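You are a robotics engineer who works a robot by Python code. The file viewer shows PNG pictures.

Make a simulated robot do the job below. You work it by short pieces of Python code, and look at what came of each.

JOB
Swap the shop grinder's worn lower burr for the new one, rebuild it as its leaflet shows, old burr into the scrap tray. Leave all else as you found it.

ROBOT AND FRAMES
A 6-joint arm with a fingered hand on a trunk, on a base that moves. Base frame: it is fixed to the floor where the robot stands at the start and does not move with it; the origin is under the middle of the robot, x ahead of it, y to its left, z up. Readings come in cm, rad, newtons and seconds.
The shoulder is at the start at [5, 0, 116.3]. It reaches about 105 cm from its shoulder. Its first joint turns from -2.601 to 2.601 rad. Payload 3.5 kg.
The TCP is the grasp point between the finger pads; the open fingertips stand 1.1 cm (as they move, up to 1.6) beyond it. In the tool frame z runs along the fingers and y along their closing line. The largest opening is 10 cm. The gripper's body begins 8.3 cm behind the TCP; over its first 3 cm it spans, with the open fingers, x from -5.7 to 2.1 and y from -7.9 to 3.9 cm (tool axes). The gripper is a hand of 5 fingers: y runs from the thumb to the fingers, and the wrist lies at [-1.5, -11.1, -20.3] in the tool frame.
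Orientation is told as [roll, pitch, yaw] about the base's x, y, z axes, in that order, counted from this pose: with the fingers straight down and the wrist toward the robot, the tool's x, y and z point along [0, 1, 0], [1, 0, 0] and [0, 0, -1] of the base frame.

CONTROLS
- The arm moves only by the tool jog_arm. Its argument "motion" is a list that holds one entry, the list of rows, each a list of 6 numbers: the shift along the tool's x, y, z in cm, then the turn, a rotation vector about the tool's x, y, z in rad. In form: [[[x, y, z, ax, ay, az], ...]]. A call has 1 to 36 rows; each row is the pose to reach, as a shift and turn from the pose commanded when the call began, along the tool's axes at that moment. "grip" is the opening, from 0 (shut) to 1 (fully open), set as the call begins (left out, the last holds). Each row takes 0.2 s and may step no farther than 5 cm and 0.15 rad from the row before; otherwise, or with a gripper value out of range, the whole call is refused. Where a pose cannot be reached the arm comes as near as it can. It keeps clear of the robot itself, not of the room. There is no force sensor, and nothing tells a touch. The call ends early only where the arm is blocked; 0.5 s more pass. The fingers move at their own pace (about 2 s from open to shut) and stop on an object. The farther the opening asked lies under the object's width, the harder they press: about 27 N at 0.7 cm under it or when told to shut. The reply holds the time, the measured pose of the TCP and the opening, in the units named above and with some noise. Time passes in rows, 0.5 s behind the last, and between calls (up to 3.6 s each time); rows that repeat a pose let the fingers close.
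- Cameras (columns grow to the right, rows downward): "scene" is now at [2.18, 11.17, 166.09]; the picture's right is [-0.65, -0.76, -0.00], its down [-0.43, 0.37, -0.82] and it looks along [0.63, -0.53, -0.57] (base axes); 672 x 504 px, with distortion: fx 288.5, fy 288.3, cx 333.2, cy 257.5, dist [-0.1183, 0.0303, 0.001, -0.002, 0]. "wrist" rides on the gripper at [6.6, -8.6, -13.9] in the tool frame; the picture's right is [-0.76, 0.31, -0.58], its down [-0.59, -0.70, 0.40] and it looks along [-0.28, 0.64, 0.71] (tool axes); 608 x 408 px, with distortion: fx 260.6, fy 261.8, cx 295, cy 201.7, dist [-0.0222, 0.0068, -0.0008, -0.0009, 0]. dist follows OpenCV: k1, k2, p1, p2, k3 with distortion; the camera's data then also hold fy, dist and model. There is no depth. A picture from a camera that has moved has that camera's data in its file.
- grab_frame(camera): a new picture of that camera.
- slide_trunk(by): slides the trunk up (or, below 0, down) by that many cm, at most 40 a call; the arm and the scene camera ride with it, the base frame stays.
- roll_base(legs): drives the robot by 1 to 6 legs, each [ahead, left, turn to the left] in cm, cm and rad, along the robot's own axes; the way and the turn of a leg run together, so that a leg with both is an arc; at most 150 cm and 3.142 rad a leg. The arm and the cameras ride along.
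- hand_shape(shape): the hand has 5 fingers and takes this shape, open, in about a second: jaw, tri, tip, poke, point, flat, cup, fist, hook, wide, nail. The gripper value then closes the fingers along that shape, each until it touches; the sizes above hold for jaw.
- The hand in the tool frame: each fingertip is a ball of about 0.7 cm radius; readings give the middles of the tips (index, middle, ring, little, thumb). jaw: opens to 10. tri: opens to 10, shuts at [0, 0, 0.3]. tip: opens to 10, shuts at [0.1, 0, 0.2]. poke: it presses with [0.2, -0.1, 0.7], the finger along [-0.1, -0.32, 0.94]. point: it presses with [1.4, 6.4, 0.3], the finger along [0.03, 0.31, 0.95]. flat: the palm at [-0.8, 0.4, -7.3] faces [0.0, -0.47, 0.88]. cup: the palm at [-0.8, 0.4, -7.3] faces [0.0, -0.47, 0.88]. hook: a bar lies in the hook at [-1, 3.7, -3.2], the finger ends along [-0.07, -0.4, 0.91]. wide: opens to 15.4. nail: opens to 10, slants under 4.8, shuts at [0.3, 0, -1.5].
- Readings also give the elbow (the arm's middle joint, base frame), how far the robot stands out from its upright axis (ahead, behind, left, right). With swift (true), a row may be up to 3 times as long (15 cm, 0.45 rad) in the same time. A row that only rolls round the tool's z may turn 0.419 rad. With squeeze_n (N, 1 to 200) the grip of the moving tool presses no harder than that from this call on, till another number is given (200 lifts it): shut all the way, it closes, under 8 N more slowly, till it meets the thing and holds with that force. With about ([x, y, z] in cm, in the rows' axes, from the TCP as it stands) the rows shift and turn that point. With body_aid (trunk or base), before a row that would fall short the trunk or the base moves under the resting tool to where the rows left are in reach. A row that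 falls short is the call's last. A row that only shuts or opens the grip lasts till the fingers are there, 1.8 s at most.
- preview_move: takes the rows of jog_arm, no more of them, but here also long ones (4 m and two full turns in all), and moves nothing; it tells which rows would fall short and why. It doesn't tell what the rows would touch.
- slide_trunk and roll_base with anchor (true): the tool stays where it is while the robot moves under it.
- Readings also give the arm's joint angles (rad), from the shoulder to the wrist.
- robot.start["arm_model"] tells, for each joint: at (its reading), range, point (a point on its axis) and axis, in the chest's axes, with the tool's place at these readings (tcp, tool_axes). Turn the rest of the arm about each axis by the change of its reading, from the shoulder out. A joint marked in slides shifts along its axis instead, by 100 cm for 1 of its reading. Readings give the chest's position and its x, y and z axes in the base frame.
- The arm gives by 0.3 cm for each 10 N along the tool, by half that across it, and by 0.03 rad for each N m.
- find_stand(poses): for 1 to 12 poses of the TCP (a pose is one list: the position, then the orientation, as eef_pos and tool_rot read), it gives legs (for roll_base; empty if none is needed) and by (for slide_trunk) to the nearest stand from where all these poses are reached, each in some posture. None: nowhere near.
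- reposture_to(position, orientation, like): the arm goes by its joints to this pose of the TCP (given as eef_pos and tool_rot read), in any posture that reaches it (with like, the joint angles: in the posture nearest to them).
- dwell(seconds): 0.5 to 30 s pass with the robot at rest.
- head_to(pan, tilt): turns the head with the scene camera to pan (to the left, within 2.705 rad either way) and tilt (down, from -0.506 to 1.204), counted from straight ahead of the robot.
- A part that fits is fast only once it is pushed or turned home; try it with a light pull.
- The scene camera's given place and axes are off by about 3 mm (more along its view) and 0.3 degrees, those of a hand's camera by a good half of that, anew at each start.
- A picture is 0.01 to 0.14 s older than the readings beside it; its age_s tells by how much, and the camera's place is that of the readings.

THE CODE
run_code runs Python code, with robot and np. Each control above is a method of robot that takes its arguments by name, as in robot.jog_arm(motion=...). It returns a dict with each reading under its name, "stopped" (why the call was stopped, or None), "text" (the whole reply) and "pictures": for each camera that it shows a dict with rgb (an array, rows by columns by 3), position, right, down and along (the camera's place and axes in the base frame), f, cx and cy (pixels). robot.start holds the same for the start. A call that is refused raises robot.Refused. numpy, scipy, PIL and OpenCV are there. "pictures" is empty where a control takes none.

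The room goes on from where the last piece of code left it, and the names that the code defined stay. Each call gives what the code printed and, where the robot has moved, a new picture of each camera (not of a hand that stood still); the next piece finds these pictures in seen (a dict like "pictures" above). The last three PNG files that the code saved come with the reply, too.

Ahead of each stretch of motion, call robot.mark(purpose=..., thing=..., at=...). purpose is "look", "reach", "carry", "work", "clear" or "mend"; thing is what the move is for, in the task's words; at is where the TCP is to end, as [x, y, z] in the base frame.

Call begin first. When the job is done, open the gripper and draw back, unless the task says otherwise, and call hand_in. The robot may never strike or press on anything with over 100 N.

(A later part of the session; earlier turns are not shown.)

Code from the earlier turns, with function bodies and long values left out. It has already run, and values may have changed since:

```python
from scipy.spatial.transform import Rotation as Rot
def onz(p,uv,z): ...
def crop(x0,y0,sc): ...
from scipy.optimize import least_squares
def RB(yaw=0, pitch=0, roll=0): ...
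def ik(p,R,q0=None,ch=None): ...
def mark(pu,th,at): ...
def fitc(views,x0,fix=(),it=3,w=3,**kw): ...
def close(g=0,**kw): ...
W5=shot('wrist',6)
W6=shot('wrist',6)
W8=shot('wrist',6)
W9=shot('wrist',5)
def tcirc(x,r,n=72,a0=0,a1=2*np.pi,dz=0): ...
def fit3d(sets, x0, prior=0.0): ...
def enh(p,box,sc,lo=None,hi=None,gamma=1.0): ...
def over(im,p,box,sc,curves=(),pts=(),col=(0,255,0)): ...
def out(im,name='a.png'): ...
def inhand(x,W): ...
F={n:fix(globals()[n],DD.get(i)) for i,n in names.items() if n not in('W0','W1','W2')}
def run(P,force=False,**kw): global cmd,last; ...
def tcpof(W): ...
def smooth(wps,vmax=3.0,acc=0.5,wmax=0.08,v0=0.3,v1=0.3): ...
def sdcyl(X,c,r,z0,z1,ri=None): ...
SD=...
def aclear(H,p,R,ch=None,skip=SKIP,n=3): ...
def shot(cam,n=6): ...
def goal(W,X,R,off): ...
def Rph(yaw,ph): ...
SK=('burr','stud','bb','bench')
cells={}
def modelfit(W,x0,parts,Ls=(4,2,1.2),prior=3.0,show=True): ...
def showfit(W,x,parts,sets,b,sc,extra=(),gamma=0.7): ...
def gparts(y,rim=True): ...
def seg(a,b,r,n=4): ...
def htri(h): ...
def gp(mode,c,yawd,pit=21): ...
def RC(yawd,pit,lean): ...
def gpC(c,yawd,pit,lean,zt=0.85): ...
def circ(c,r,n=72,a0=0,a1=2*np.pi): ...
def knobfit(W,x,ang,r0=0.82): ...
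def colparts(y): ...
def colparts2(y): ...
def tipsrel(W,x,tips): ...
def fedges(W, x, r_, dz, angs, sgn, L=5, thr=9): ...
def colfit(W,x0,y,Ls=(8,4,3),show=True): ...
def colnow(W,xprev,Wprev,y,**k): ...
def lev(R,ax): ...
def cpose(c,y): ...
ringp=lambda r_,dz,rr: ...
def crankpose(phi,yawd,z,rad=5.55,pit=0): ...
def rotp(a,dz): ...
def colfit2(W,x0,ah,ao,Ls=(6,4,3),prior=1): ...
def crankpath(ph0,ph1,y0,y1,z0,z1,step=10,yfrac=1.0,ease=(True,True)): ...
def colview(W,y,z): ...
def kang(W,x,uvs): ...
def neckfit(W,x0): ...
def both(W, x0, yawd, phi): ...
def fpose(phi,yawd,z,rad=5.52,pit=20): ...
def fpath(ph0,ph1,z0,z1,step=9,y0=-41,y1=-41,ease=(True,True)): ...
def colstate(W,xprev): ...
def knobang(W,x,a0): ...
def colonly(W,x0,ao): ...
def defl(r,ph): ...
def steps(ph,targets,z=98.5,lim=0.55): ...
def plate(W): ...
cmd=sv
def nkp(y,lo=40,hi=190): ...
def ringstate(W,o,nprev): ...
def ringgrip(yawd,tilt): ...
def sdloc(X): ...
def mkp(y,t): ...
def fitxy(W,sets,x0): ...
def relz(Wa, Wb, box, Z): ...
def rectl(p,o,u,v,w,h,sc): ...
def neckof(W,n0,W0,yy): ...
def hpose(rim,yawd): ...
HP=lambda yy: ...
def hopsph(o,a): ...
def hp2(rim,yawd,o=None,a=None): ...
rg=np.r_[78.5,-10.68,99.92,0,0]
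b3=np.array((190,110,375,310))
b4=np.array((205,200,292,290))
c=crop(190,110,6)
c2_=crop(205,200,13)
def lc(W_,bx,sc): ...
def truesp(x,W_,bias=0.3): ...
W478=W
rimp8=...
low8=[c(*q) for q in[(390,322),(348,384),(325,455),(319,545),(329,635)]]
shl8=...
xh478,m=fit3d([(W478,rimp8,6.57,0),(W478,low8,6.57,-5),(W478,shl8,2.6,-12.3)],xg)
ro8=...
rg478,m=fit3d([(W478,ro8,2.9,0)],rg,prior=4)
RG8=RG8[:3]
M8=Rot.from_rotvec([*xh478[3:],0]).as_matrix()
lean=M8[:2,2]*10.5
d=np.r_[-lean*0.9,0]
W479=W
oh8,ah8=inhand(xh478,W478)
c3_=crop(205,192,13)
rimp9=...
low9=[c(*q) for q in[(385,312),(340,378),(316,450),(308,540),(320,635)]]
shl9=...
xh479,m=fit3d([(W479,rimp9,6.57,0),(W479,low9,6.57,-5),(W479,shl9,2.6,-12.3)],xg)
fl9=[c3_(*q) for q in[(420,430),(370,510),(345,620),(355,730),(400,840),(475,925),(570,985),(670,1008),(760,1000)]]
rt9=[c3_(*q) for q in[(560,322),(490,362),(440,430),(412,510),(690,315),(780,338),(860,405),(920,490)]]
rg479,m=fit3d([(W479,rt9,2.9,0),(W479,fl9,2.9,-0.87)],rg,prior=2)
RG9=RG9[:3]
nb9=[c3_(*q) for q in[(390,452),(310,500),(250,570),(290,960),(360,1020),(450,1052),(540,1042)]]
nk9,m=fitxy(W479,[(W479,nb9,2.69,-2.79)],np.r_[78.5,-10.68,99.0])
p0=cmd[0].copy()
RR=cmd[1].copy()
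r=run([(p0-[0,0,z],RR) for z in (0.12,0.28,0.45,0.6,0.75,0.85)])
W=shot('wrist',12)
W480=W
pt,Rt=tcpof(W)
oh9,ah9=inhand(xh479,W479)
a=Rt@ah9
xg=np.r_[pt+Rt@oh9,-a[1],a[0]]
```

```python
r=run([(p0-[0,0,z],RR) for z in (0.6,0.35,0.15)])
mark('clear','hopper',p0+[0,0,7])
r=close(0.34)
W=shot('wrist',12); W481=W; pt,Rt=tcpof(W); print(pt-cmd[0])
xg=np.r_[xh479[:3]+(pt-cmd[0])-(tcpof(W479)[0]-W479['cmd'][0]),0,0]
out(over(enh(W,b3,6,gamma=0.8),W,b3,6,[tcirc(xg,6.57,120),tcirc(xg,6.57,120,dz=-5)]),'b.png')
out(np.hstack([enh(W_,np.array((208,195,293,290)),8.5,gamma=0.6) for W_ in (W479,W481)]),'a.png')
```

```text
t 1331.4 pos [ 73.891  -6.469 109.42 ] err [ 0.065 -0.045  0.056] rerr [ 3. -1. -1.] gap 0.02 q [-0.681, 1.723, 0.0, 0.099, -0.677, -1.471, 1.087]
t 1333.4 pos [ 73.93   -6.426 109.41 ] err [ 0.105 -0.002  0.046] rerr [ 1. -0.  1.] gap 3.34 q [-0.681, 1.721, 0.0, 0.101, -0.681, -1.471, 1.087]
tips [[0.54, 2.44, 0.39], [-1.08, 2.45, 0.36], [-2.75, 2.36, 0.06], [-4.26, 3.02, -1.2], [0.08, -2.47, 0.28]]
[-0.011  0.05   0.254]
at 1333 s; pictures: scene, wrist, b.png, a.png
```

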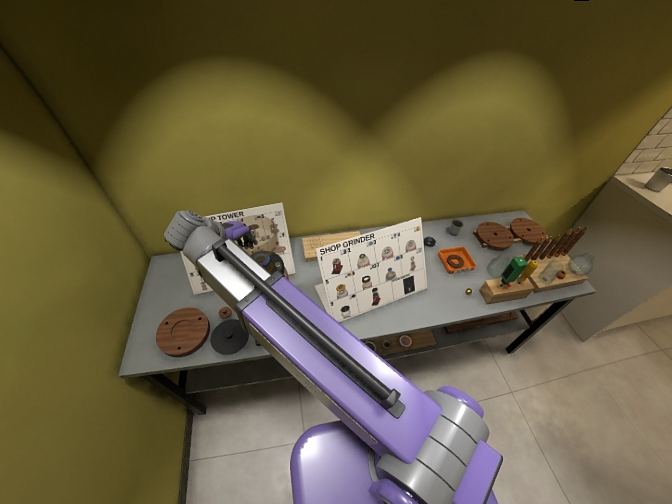

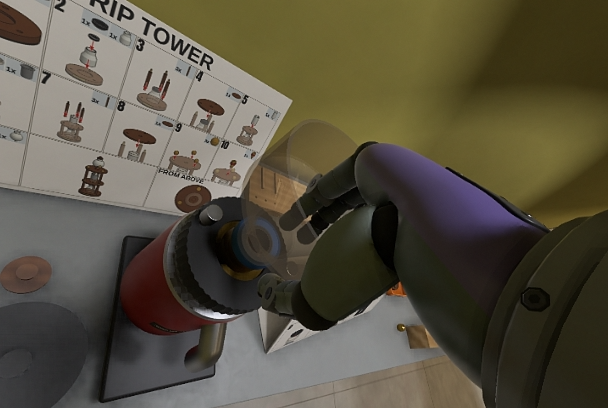

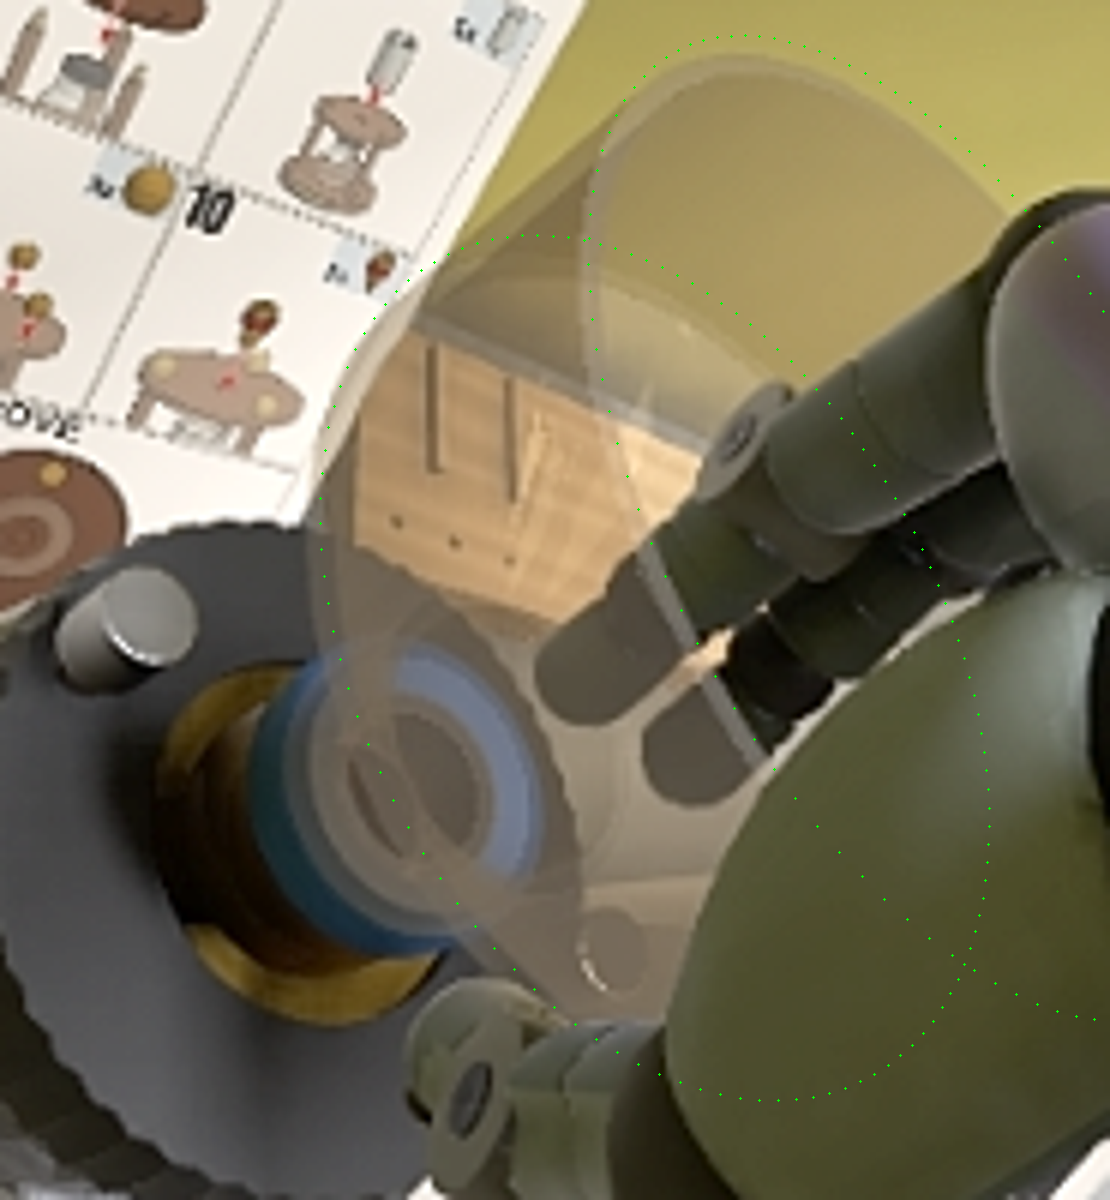

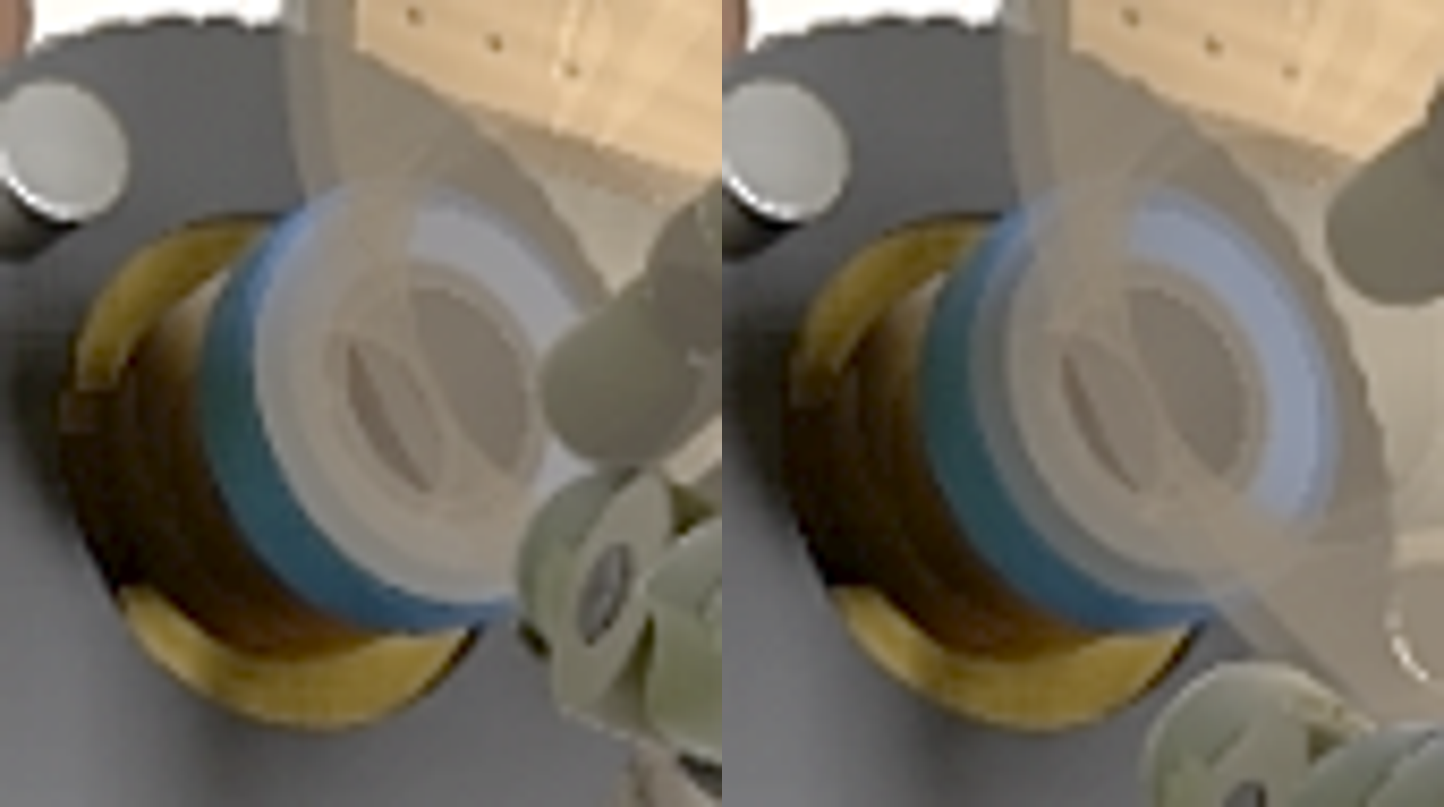

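```python
GH=np.array([78.5,-10.68])
SD['hop']=lambda X:np.minimum(sdcyl(X,GH,6.65,106.5,112.4),sdcyl(X,GH,4.0,100,107))
print(cells[11][:1500]); print(cells[12][:1500])
R1=RB(0.45); LP=np.array([68.2,6.1])
p0=cmd[0].copy(); RR=cmd[1].copy()
P=smooth([(p0+[0,0,2.5],RR),(p0+[-0.3,0.3,5.6],RR),((71.5,-1.5,116.2),Rph(-10,-3)),((68.8,4.2,111),Rph(8,0)),((*LP,98),Rph(22,0)),((*LP,86),R1),((*LP,81),R1)],vmax=3.8,acc=0.5,wmax=0.12,v0=0.35,v1=0.5)
q=None; print(len(P))
for i,(p,R) in enumerate(P):
    q,bad=ik(p,R,q)
    print(i,p.round(1),q.round(2),bad,aclear(np.r_[htri(2.5),seg((-2.75,2.4,0.1),(-3,4,-8),0.8),seg((-4.3,3,-1.2),(-4.8,4,-8),0.8)],p,R,skip=SK,n=2))
out(enh(W9,(100,100,450,408),3),'a.png')
```

```text
21
0 [ 73.8  -6.4 109.9] [-0.68  1.73  0.    0.1  -0.68 -1.48  1.08] [] [(-3.4, 'hop', [-1.0, 2.0, 0.0]), (8.9, 'top', [1.0, 2.0, 0.0])]
1 [ 73.8  -6.4 111. ] [-0.68  1.75  0.    0.1  -0.68 -1.49  1.07] [] [(-2.5, 'hop', [1.0, 2.0, 0.0]), (10.0, 'top', [1.0, 2.0, 0.0])]
2 [ 73.8  -6.4 112.5] [-0.68  1.77  0.    0.1  -0.68 -1.51  1.05] [] [(-1.0, 'hop', [1.0, 2.0, 0.0]), (11.5, 'top', [1.0, 2.0, 0.0])]
3 [ 73.6  -6.2 114.5] [-0.68  1.81  0.    0.11 -0.68 -1.54  1.04] [] [(1.0, 'hop', [1.0, 2.0, 0.0]), (13.5, 'top', [1.0, 2.0, 0.0])]
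4 [ 73.2  -5.6 115.4] [-0.69  1.83  0.    0.1  -0.65 -1.51  0.99] [] [(1.9, 'hop', [1.0, 2.0, 0.0]), (14.5, 'top', [-1.0, 2.0, 0.0])]
5 [ 72.5  -3.9 115.9] [-0.7   1.84  0.    0.1  -0.6  -1.47  0.95] [] [(2.5, 'hop', [-1.0, 2.0, 0.0]), (15.3, 'top', [-1.0, 2.0, 0.0])]
6 [ 71.6  -1.8 116.2] [-0.72  1.85  0.    0.09 -0.55 -1.41  0.89] [] [(3.2, 'hop', [-3.0, 2.0, 0.0]), (16.1, 'top', [-3.0, 2.0, 0.0])]
7 [ 70.5   0.6 115.4] [-0.74  1.84  0.    0.09 -0.5  -1.37  0.82] [] [(3.9, 'hop', [-3.0, 2.0, 0.0]), (16.3, 'top', [-3.0, 2.0, 0.0])]
8 [ 69.4   3.  113.2] [-0.76  1.8   0.    0.09 -0.44 -1.31  0.75] [] [(4.2, 'hop', [-4.0, 3.0, -1.0]), (15.7, 'top', [-3.0, 2.0, 0.0])]
9 [ 68.8   4.3 110.6] [-0.76  1.76  0.    0.08 -0.38 -1.24  0.66] [] [(5.3, 'hop', [-4.0, 3.0, -3.0]), (14.5, 'top', [-3.0, 2.0, 0.0])]
10 [ 68.5   5.2 107. ] [-0.76  1.7   0.    0.08 -0.36 -1.15  0.61] [] [(5.9, 'hop', [-5.0, 4.0, -6.0]), (12.3, 'top', [-3.0, 2.0, 0.0])]
11 [ 68.3   5.8 103.3] [-0.76  1.63  0.    0.07 -0.33 -1.07  0.57] [] [(6.4, 'hop', [-4.0, 2.0, -9.0]), (9.5, 'body', [-1.0, 2.0, 0.0])]
12 [68.2  6.1 99.7] [-0.75  1.57  0.    0.07 -0.3  -0.98  0.51] [] [(6.8, 'hop', [-4.0, 2.0, -9.0]), (7.5, 'body', [-4.0, 3.0, -1.0])]
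13 [68.2  6.1 96. ] [-0.75  1.5   0.    0.07 -0.28 -0.9   0.48] [] [(6.2, 'body', [-4.0, 3.0, -3.0]), (6.9, 'hop', [-4.0, 2.0, -11.0])]
14 [68.2  6.1 92.4] [-0.74  1.43  0.    0.08 -0.28 -0.84  0.47] [] [(6.0, 'body', [-4.0, 3.0, -6.0]), (7.3, 'rim', [-4.0, 3.0, -3.0])]
15 [68.2  6.1 89.3] [-0.74  1.38  0.    0.08 -0.28 -0.78  0.46] [] [(5.7, 'body', [-4.0, 2.0, -9.0]), (7.1, 'rim', [-4.0, 3.0, -6.0])]
16 [68.2  6.1 86.7] [-0.74  1.33  0.    0.09 -0.28 -0.73  0.46] [] [(5.7, 'body', [-4.0, 2.0, -11.0]), (6.7, 'rim', [-4.0, 2.0, -9.0])]
17 [68.2  6.1 84.6] [-0.73  1.3   0.    0.09 -0.28 -0.69  0.47] [] [(5.7, 'body', [-4.0, 2.0, -11.0]), (6.8, 'rim', [-4.0, 2.0, -9.0])]
18 [68.2  6.1 82.9] [-0.73  1.27  0.    0.1  -0.29 -0.67  0.48] [] [(5.7, 'body', [-4.0, 2.0, -9.0]), (6.8, 'rim', [-4.0, 2.0, -11.0])]
19 [68.2  6.1 81.7] [-0.73  1.25  0.    0.1  -0.3  -0.65  0.49] [] [(5.7, 'body', [-4.0, 2.0, -9.0]), (6.8, 'rim', [-4.0, 2.0, -11.0])]
20 [68.2  6.1 81. ] [-0.73  1.24  0.    0.1  -0.31 -0.64  0.49] [] [(5.6, 'body', [-4.0, 2.0, -9.0]), (6.8, 'rim', [-4.0, 2.0, -11.0])]
at 1333 s; pictures: a.png
```

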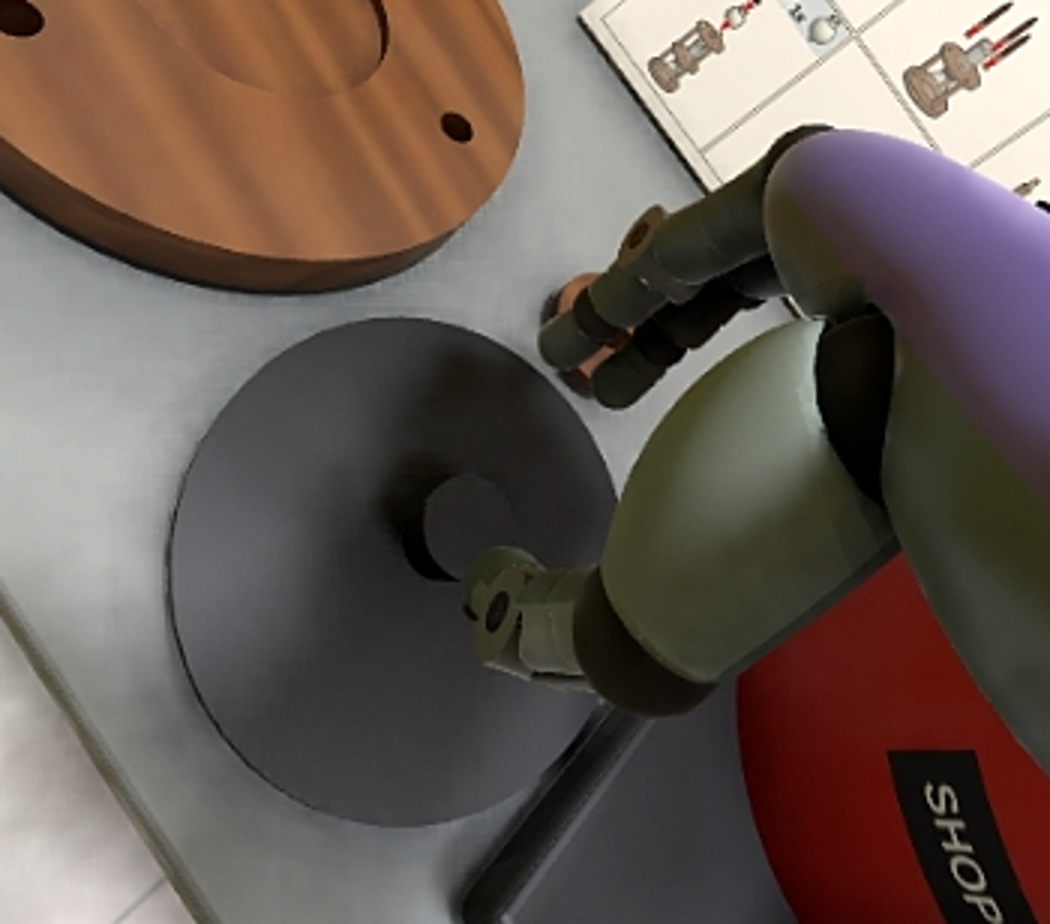

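```python
mark('reach','hopper lid',[*LP,74.7])
r=run(P)
r=robot.hand_shape(shape='tri'); last=r
W=shot('wrist',10); W482=W; S=shot('scene',12); S225=S
lid=fitc([(W,0.8,4.6)],[68.19,5.8,73.4,6.9],w=5,fix=(3,)); print(lid)
bl=np.array((130,180,360,400))
out(over(enh(W,bl,5,gamma=0.7),W,bl,5,[circ(lid[0][:3],6.9)]),'a.png')
bs_=np.array((225,205,305,300))
out(over(enh(S,bs_,11,gamma=0.8),S,bs_,11,[circ([*GH,112.3],6.62)]),'b.png')
```

```text
t 1338.0 pos [68.239  6.166 81.14 ] err [0.039 0.066 0.14 ] rerr [-7.  0.  1.] gap 3.33 q [-0.737, 1.241, 0.0, 0.103, -0.307, -0.642, 0.494]
(array([68.194,  5.527, 72.903,  6.9  ]), 0.42, [59])
at 1339 s; pictures: scene, wrist, a.png, b.png
```

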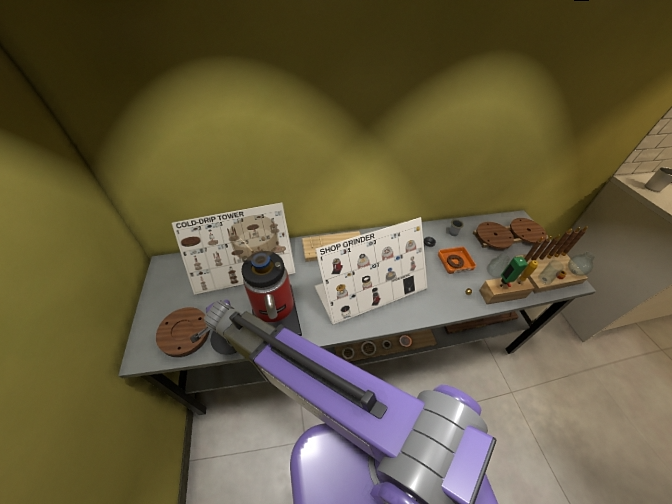

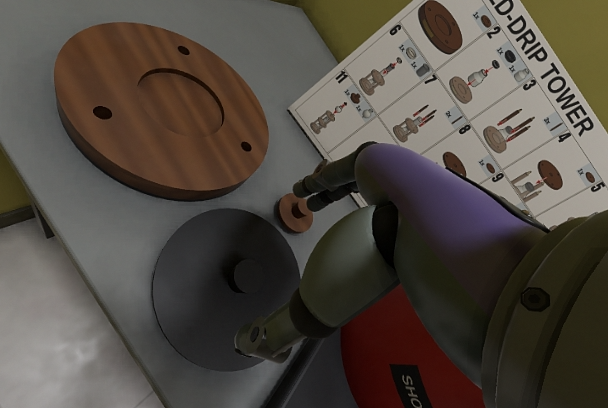

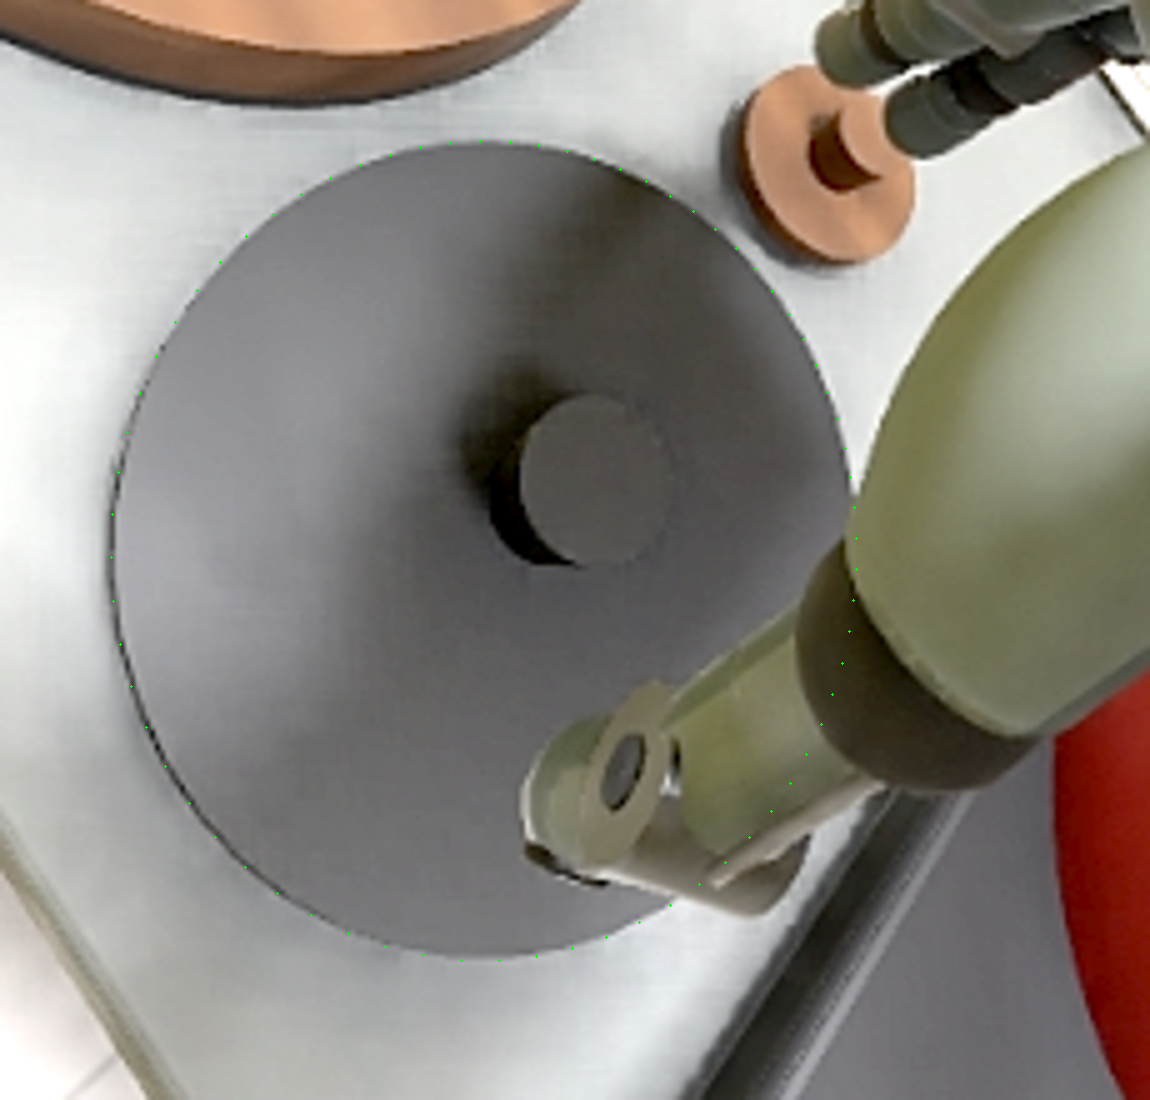

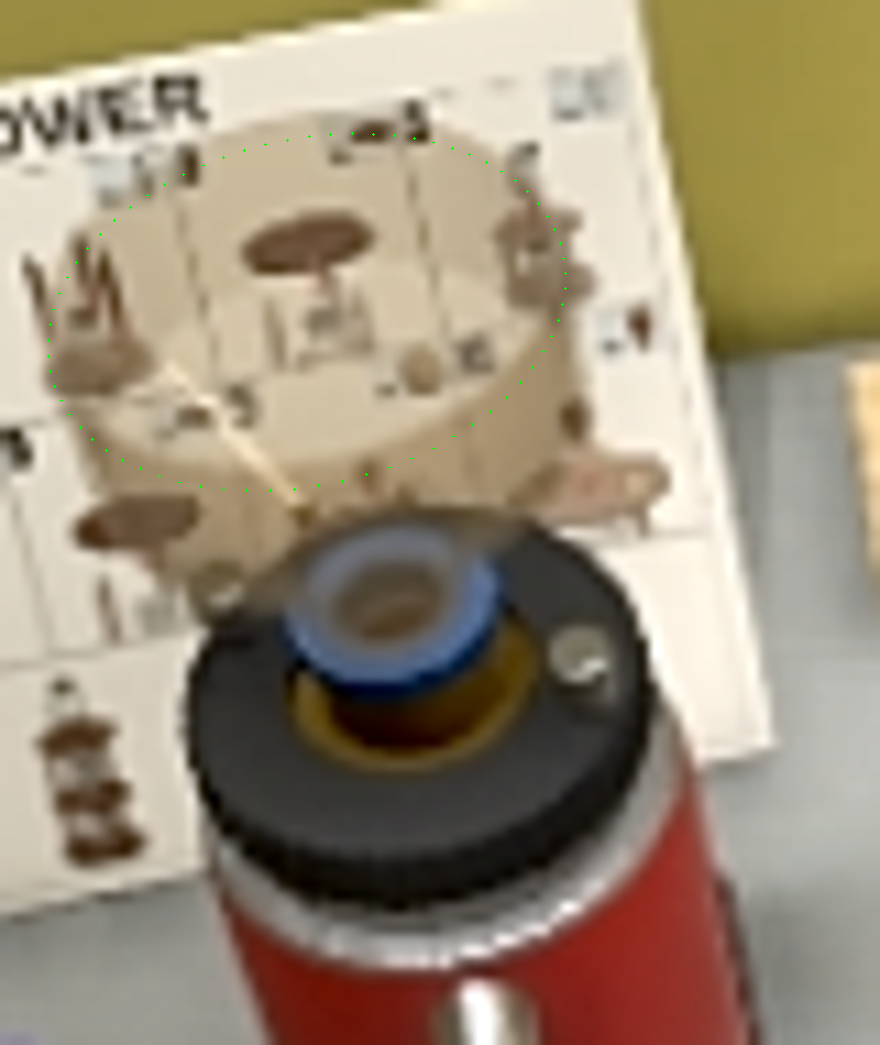

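```python
c=crop(130,180,5)
kt=[c(*q) for q in[(590,394),(545,410),(520,470),(535,535),(580,566),(635,560),(668,500),(655,430)]]
kb=[c(*q) for q in[(490,490),(500,535),(535,562)]]
for z in (73.0,73.2,73.4):
    l_=fitc([(W482,0.8,4.6)],[68.19,5.6,z,6.85],w=4,fix=(2,))[0]
    o=least_squares(lambda v:np.linalg.norm(np.array([onz(W482,e,v[0]) for e in kt])[:,:2]-l_[:2],axis=1)-v[1],[75,1.35])
    o2=least_squares(lambda v:np.linalg.norm(np.array([onz(W482,e,v[0]) for e in kb])[:,:2]-l_[:2],axis=1)-o.x[1],[73.4])
    print(l_,'knob top z,r',o.x,np.abs(o.fun).max().round(2),'base z',o2.x)
W8f=F.get('W8',W8); pt8,Rt8=tcpof(W8f); print(pt8)
for z in (73.2,73.4): l8=fitc([(W8f,0.9,4.0)],[68.3,5.9,z,6.85],w=5,fix=(2,)); print(l8,Rt8.T@(l8[0][:3]-pt8))
print(tcpof(W482)[0]-cmd[0])
out(np.hstack([enh(W_,(140,150,390,408),3,gamma=0.7) for W_ in (W5,W8)]),'a.png')
```

```text
[68.147  5.539 73.     6.871] knob top z,r [75.051  1.409] 0.06 base z [74.019]
[68.053  5.561 73.2    6.808] knob top z,r [75.229  1.397] 0.06 base z [74.207]
[67.957  5.586 73.4    6.745] knob top z,r [75.413  1.384] 0.05 base z [74.4]
[68.175  6.216 74.911]
(array([68.444,  5.623, 73.2  ,  7.053]), 0.34, [56]) [-0.649 -0.013  1.712]
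(array([68.301,  5.657, 73.4  ,  6.962]), 0.34, [56]) [-0.557 -0.127  1.512]
[ 0.146 -0.042  0.222]
at 1339 s; pictures: a.png
```

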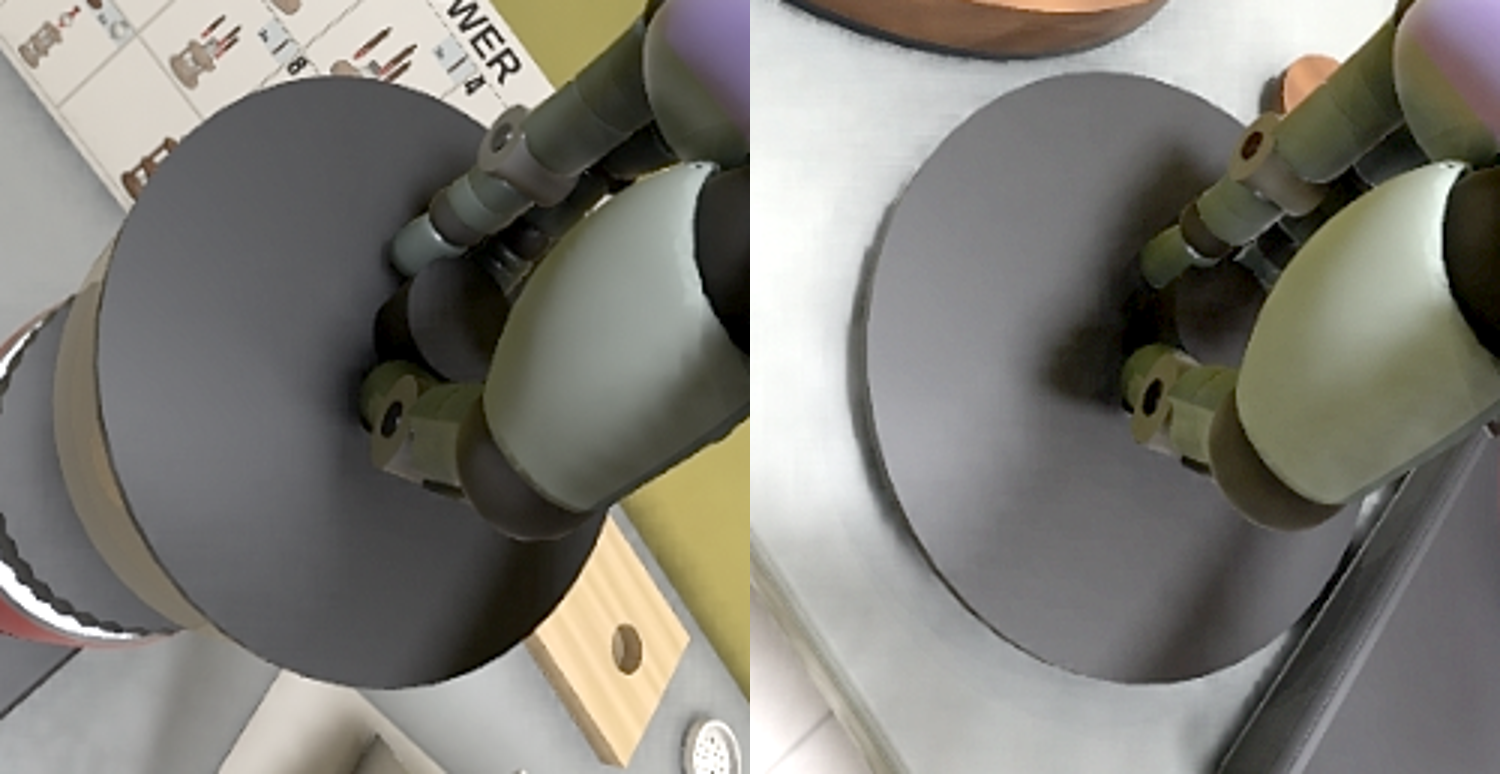

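```python
LC=np.array([68.02,5.57,73.28])
pg,Rg=goal(W482,LC,R1,(-0.05,-0.1,1.62)); print(pg)
mark('reach','hopper lid',pg)
r=run(smooth([(pg+[0,0,2.6],Rg),(pg,Rg)],vmax=1.4,acc=0.25,v0=0.35,v1=0.2),grip=0.46); print(r['fingertips'])
W483=shot('wrist',6)
r=close(0,squeeze_n=20)
W484=shot('wrist',6)
mark('carry','hopper lid',[*GH,114.2])
r=run([(pg+[0,0,z],Rg) for z in (0.2,0.6,1.3,2.2,3.2)]); print(r['fingertips'])
W=shot('wrist',8); W485=W; pt,Rt=tcpof(W)
LPARTS=lambda yy:[(6.8,0,yy+np.r_[np.arange(25,215,5)])]
xl,st=modelfit(W,np.r_[pt+Rt@[-0.05,-0.1,1.62],0,0],LPARTS(26),Ls=(6,3,1.2),prior=1)
bl=np.array((140,150,390,408))
out(np.hstack([enh(W484,bl,3,gamma=0.7),showfit(W,xl,LPARTS(26),st,bl,3)]),'a.png')
```

```text
[67.942  5.7   74.678]
t 1341.1 pos [67.984  5.83  74.63 ] err [ 0.042  0.13  -0.048] rerr [-1.  2.  3.] gap 4.6 q [-0.733, 1.136, 0.0, 0.122, -0.353, -0.536, 0.552]
[[0.95, 2.97, 0.44], [-0.89, 2.97, 0.33], [-2.43, -1.61, -4.08], [-3.31, -1.62, -4.91], [0.03, -3.08, 0.38]]
t 1342.9 pos [67.984  5.83  74.63 ] err [ 0.042  0.13  -0.048] rerr [-1.  2.  3.] gap 2.02 q [-0.733, 1.136, 0.0, 0.122, -0.353, -0.534, 0.552]
tips [[0.78, 1.24, 0.31], [-0.88, 1.59, 0.32], [-2.29, -1.71, -4.45], [-3.29, -1.72, -5.16], [0.07, -1.82, 0.12]]
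t 1344.3 pos [68.027  5.895 77.87 ] err [ 0.085  0.195 -0.008] rerr [-1.  2.  3.] gap 1.73 q [-0.735, 1.187, 0.0, 0.11, -0.326, -0.581, 0.522]
[[0.86, 1.09, 0.37], [-1.01, 1.5, 0.41], [-2.34, -1.95, -5.39], [-3.06, -1.64, -6.3], [0.07, -1.82, 0.12]]
fit [67.951  5.553 76.232] [3.3 1.7] rms 0.5 [38] in hand [-0.25 -0.27  1.75] [-0.06   0.002 -0.998]
at 1344 s; pictures: scene, wrist, a.png
```

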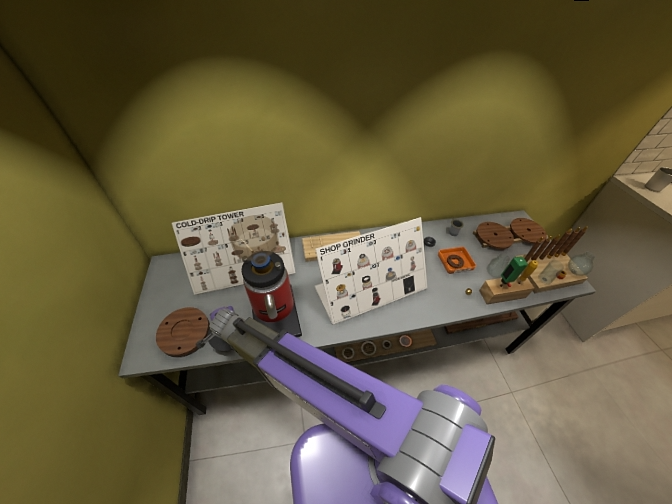

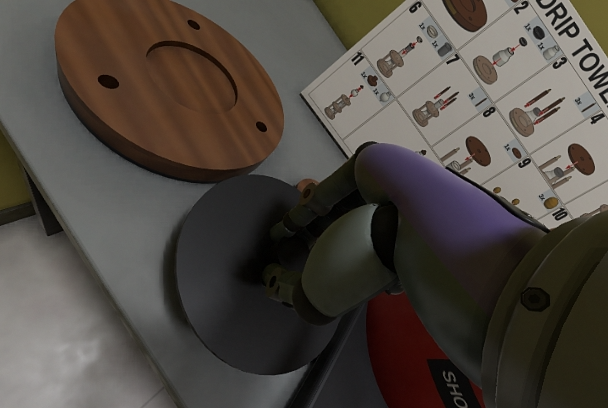

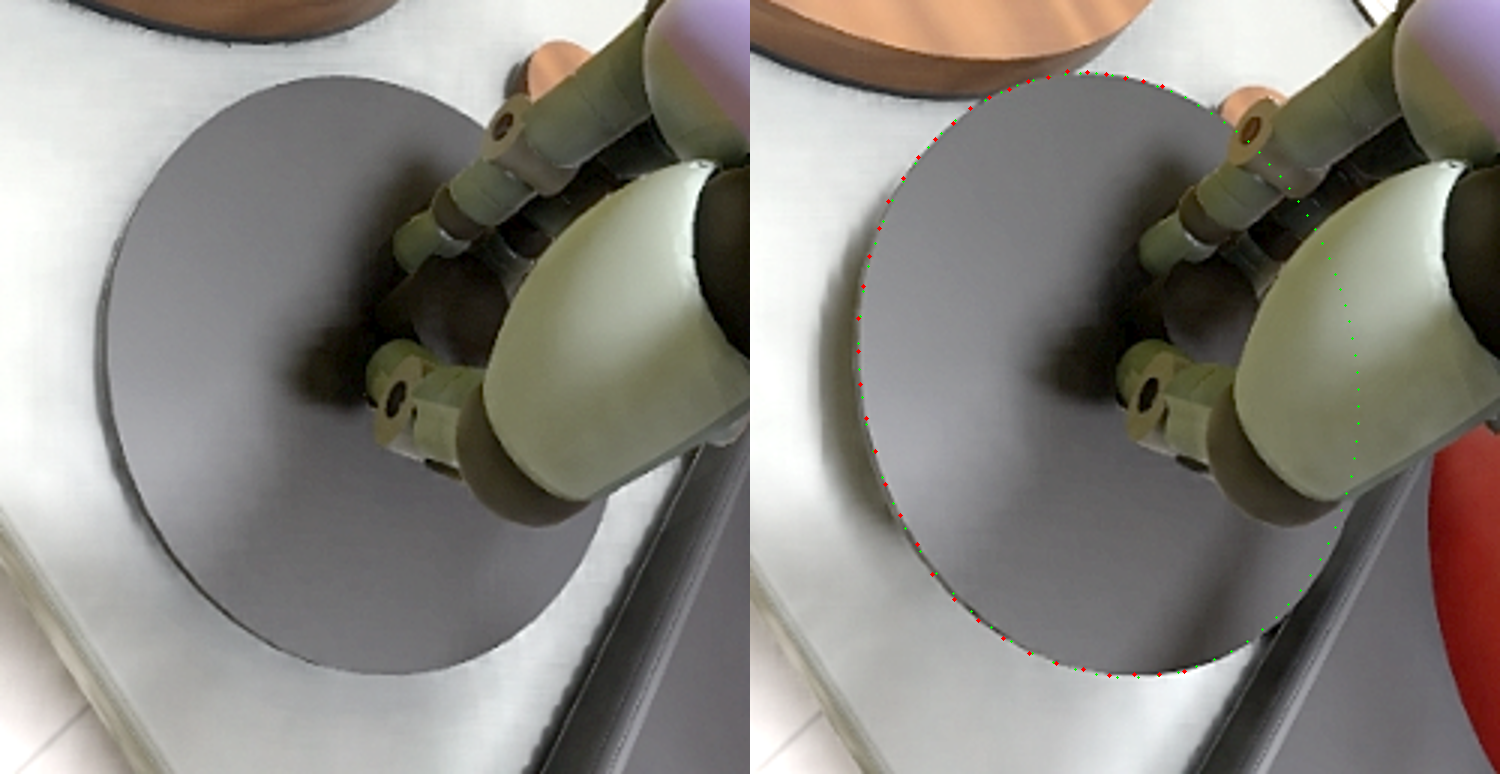

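```python
def lidfit(W,o0,prior=1,yy=26):
    pt,Rt=tcpof(W); return modelfit(W,np.r_[pt+Rt@o0,0,0],LPARTS(yy),Ls=(6,3,1.2),prior=prior)
for W_ in (W483,W484,W485,F.get('W5',W5),F.get('W6',W6)):
    lidfit(W_,[-0.1,-0.15,1.65])
ol,al=inhand(xl,W485)
a_=np.linspace(0,2*np.pi,24,endpoint=False)
HL=np.r_[htri(1.6),np.c_[6.3*np.cos(a_)-0.2,6.3*np.sin(a_)-0.2,0*a_+2.4,0*a_+0.7]]
R2=Rph(15,0)
P=smooth([((68,5.8,84),R1),((68.2,5.6,100),R1),((69,4.2,112),Rph(24,0)),((72.5,-1.5,117.8),Rph(20,0)),((77,-8.2,118.3),Rph(16,0)),((78.5,-10.4,117.3),R2)],vmax=3.4,acc=0.4,wmax=0.1,v0=0.5,v1=0.3)
q=None; print(len(P))
for i,(p,R) in enumerate(P):
    q,bad=ik(p,R,q)
    if i%2==0 or bad or i==len(P)-1: print(i,p.round(1),q.round(3),bad,aclear(HL,p,R,skip=SK,n=2))
print(ik(np.array([78.5,-10.6,113.3]),R2))
```

```text
fit [67.993  5.639 73.017] [-0.8 -2. ] rms 0.45 [32] in hand [-0.18 -0.04  1.76] [ 0.031 -0.024 -0.999]
fit [67.775  5.575 73.28 ] [-4.6 -5.8] rms 0.51 [33] in hand [-0.14 -0.25  1.49] [ 0.12  -0.054 -0.991]
fit [67.95   5.554 76.227] [3.3 1.8] rms 0.5 [38] in hand [-0.25 -0.27  1.76] [-0.061  0.003 -0.998]
fit [ 78.145 -10.03  112.859] [ 1.3 -0.2] rms 0.51 [37] in hand [-0.19 -0.51  1.55] [-0.019 -0.016 -1.   ]
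fit [ 78.28  -10.008 116.767] [ 1.6 -0.2] rms 0.26 [37] in hand [-0.17 -0.32  1.44] [-0.025 -0.018 -1.   ]
23
0 [67.9  5.7 78.6] [-0.732  1.196  0.     0.106 -0.324 -0.589  0.518] [] [(1.7, 'plate', [-6.0, -3.0, 2.0]), (4.0, 'body', [-6.0, 1.0, 2.0])]
2 [68.   5.8 81.1] [-0.732  1.238  0.     0.098 -0.305 -0.631  0.494] [] [(4.0, 'plate', [-6.0, -3.0, 2.0]), (4.1, 'body', [-6.0, 1.0, 2.0])]
4 [68.   5.8 85.2] [-0.732  1.307  0.     0.087 -0.279 -0.7    0.459] [] [(4.2, 'body', [-6.0, 1.0, 2.0]), (6.6, 'rim', [-4.0, 2.0, -9.0])]
6 [68.1  5.8 90.8] [-0.731  1.405  0.     0.075 -0.25  -0.795  0.42 ] [] [(4.3, 'body', [-6.0, 1.0, 2.0]), (6.0, 'top', [-6.0, -0.0, 2.0])]
8 [68.2  5.7 97.5] [-0.728  1.525  0.     0.067 -0.224 -0.911  0.379] [] [(4.3, 'body', [-6.0, 1.0, 2.0]), (5.3, 'rim', [-6.0, 1.0, 2.0])]
10 [ 68.3   5.4 104.2] [-0.724  1.647  0.     0.068 -0.21  -1.031  0.354] [] [(6.3, 'hop', [-4.0, 2.0, -9.0]), (6.8, 'top', [-6.0, 1.0, 2.0])]
12 [ 68.8   4.5 110.8] [-0.709  1.767  0.     0.075 -0.198 -1.149  0.329] [] [(4.2, 'hop', [-6.0, 1.0, 2.0]), (11.3, 'top', [-6.0, 1.0, 2.0])]
14 [ 70.7   1.4 116.2] [-0.652  1.863  0.     0.083 -0.183 -1.241  0.297] [] [(1.2, 'hop', [-6.0, 1.0, 2.0]), (14.0, 'top', [-6.0, 1.0, 2.0])]
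16 [ 73.7  -3.3 118. ] [-0.558  1.895  0.     0.086 -0.154 -1.266  0.247] [] [(2.5, 'hop', [-3.0, 5.0, 2.0]), (14.9, 'top', [-6.0, 1.0, 2.0])]
18 [ 76.2  -7.  118.3] [-0.483  1.898  0.     0.09  -0.131 -1.263  0.21 ] [] [(2.8, 'hop', [-0.0, 6.0, 2.0]), (15.2, 'top', [-6.0, 3.0, 2.0])]
20 [ 77.8  -9.4 117.9] [-0.436  1.89   0.     0.092 -0.115 -1.252  0.185] [] [(2.4, 'hop', [3.0, 5.0, 2.0]), (15.0, 'top', [-6.0, 3.0, 2.0])]
22 [ 78.5 -10.4 117.3] [-0.415  1.878  0.     0.092 -0.108 -1.24   0.174] [] [(1.8, 'hop', [6.0, -0.0, 2.0]), (14.6, 'top', [-3.0, 5.0, 2.0])]
(array([-0.412,  1.811,  0.   ,  0.08 , -0.108, -1.172,  0.179]), [])
at 1344 s; pictures: none, as the robot has not moved
```

```python
R2=Rph(22,0)
P=smooth([((68,5.8,84),R1),((68.1,5.8,100),R1),((68.5,5.2,113),Rph(25,0)),((72,-0.6,119),Rph(24,0)),((76.8,-7.9,119.0),R2),((78.5,-10.4,117.6),R2)],vmax=3.4,acc=0.4,wmax=0.1,v0=0.5,v1=0.3)
print(min(aclear(HL,p,R,skip=SK+('plate',),n=1)[0] for p,R in P))
r=run(P); print(r['fingertips'])
W=shot('wrist',10); W486=W
xl,st=lidfit(W,ol,prior=30,yy=22)
bl=np.array((120,150,390,408))
out(np.hstack([enh(W,bl,2.8,gamma=0.7),enh(W6,bl,2.8,gamma=0.7)]),'a.png')
out(over(enh(W,bl,4.5,gamma=0.7),W,bl,4.5,[circ([*GH,112.3],6.62,120),circ([*GH,107.3],6.62,120)]),'b.png')
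```

```text
(2.1, 'hop', [6.0, -0.0, 2.0])
t 1349.5 pos [ 78.616 -10.273 117.7  ] err [0.116 0.127 0.1  ] rerr [ 1. -1.  3.] gap 1.3 q [-0.393, 1.883, 0.0, 0.094, -0.014, -1.236, 0.024]
[[0.77, 1.02, 0.3], [-0.94, 1.54, 0.42], [-2.34, -1.95, -5.39], [-3.12, -1.75, -6.22], [-0.15, -1.83, 0.21]]
fit [ 78.397 -10.777 116.087] [ 1.8 -1. ] rms 0.36 [36] in hand [-0.33 -0.26  1.67] [-0.022 -0.029 -0.999]
at 1349 s; pictures: scene, wrist, a.png, b.png
```

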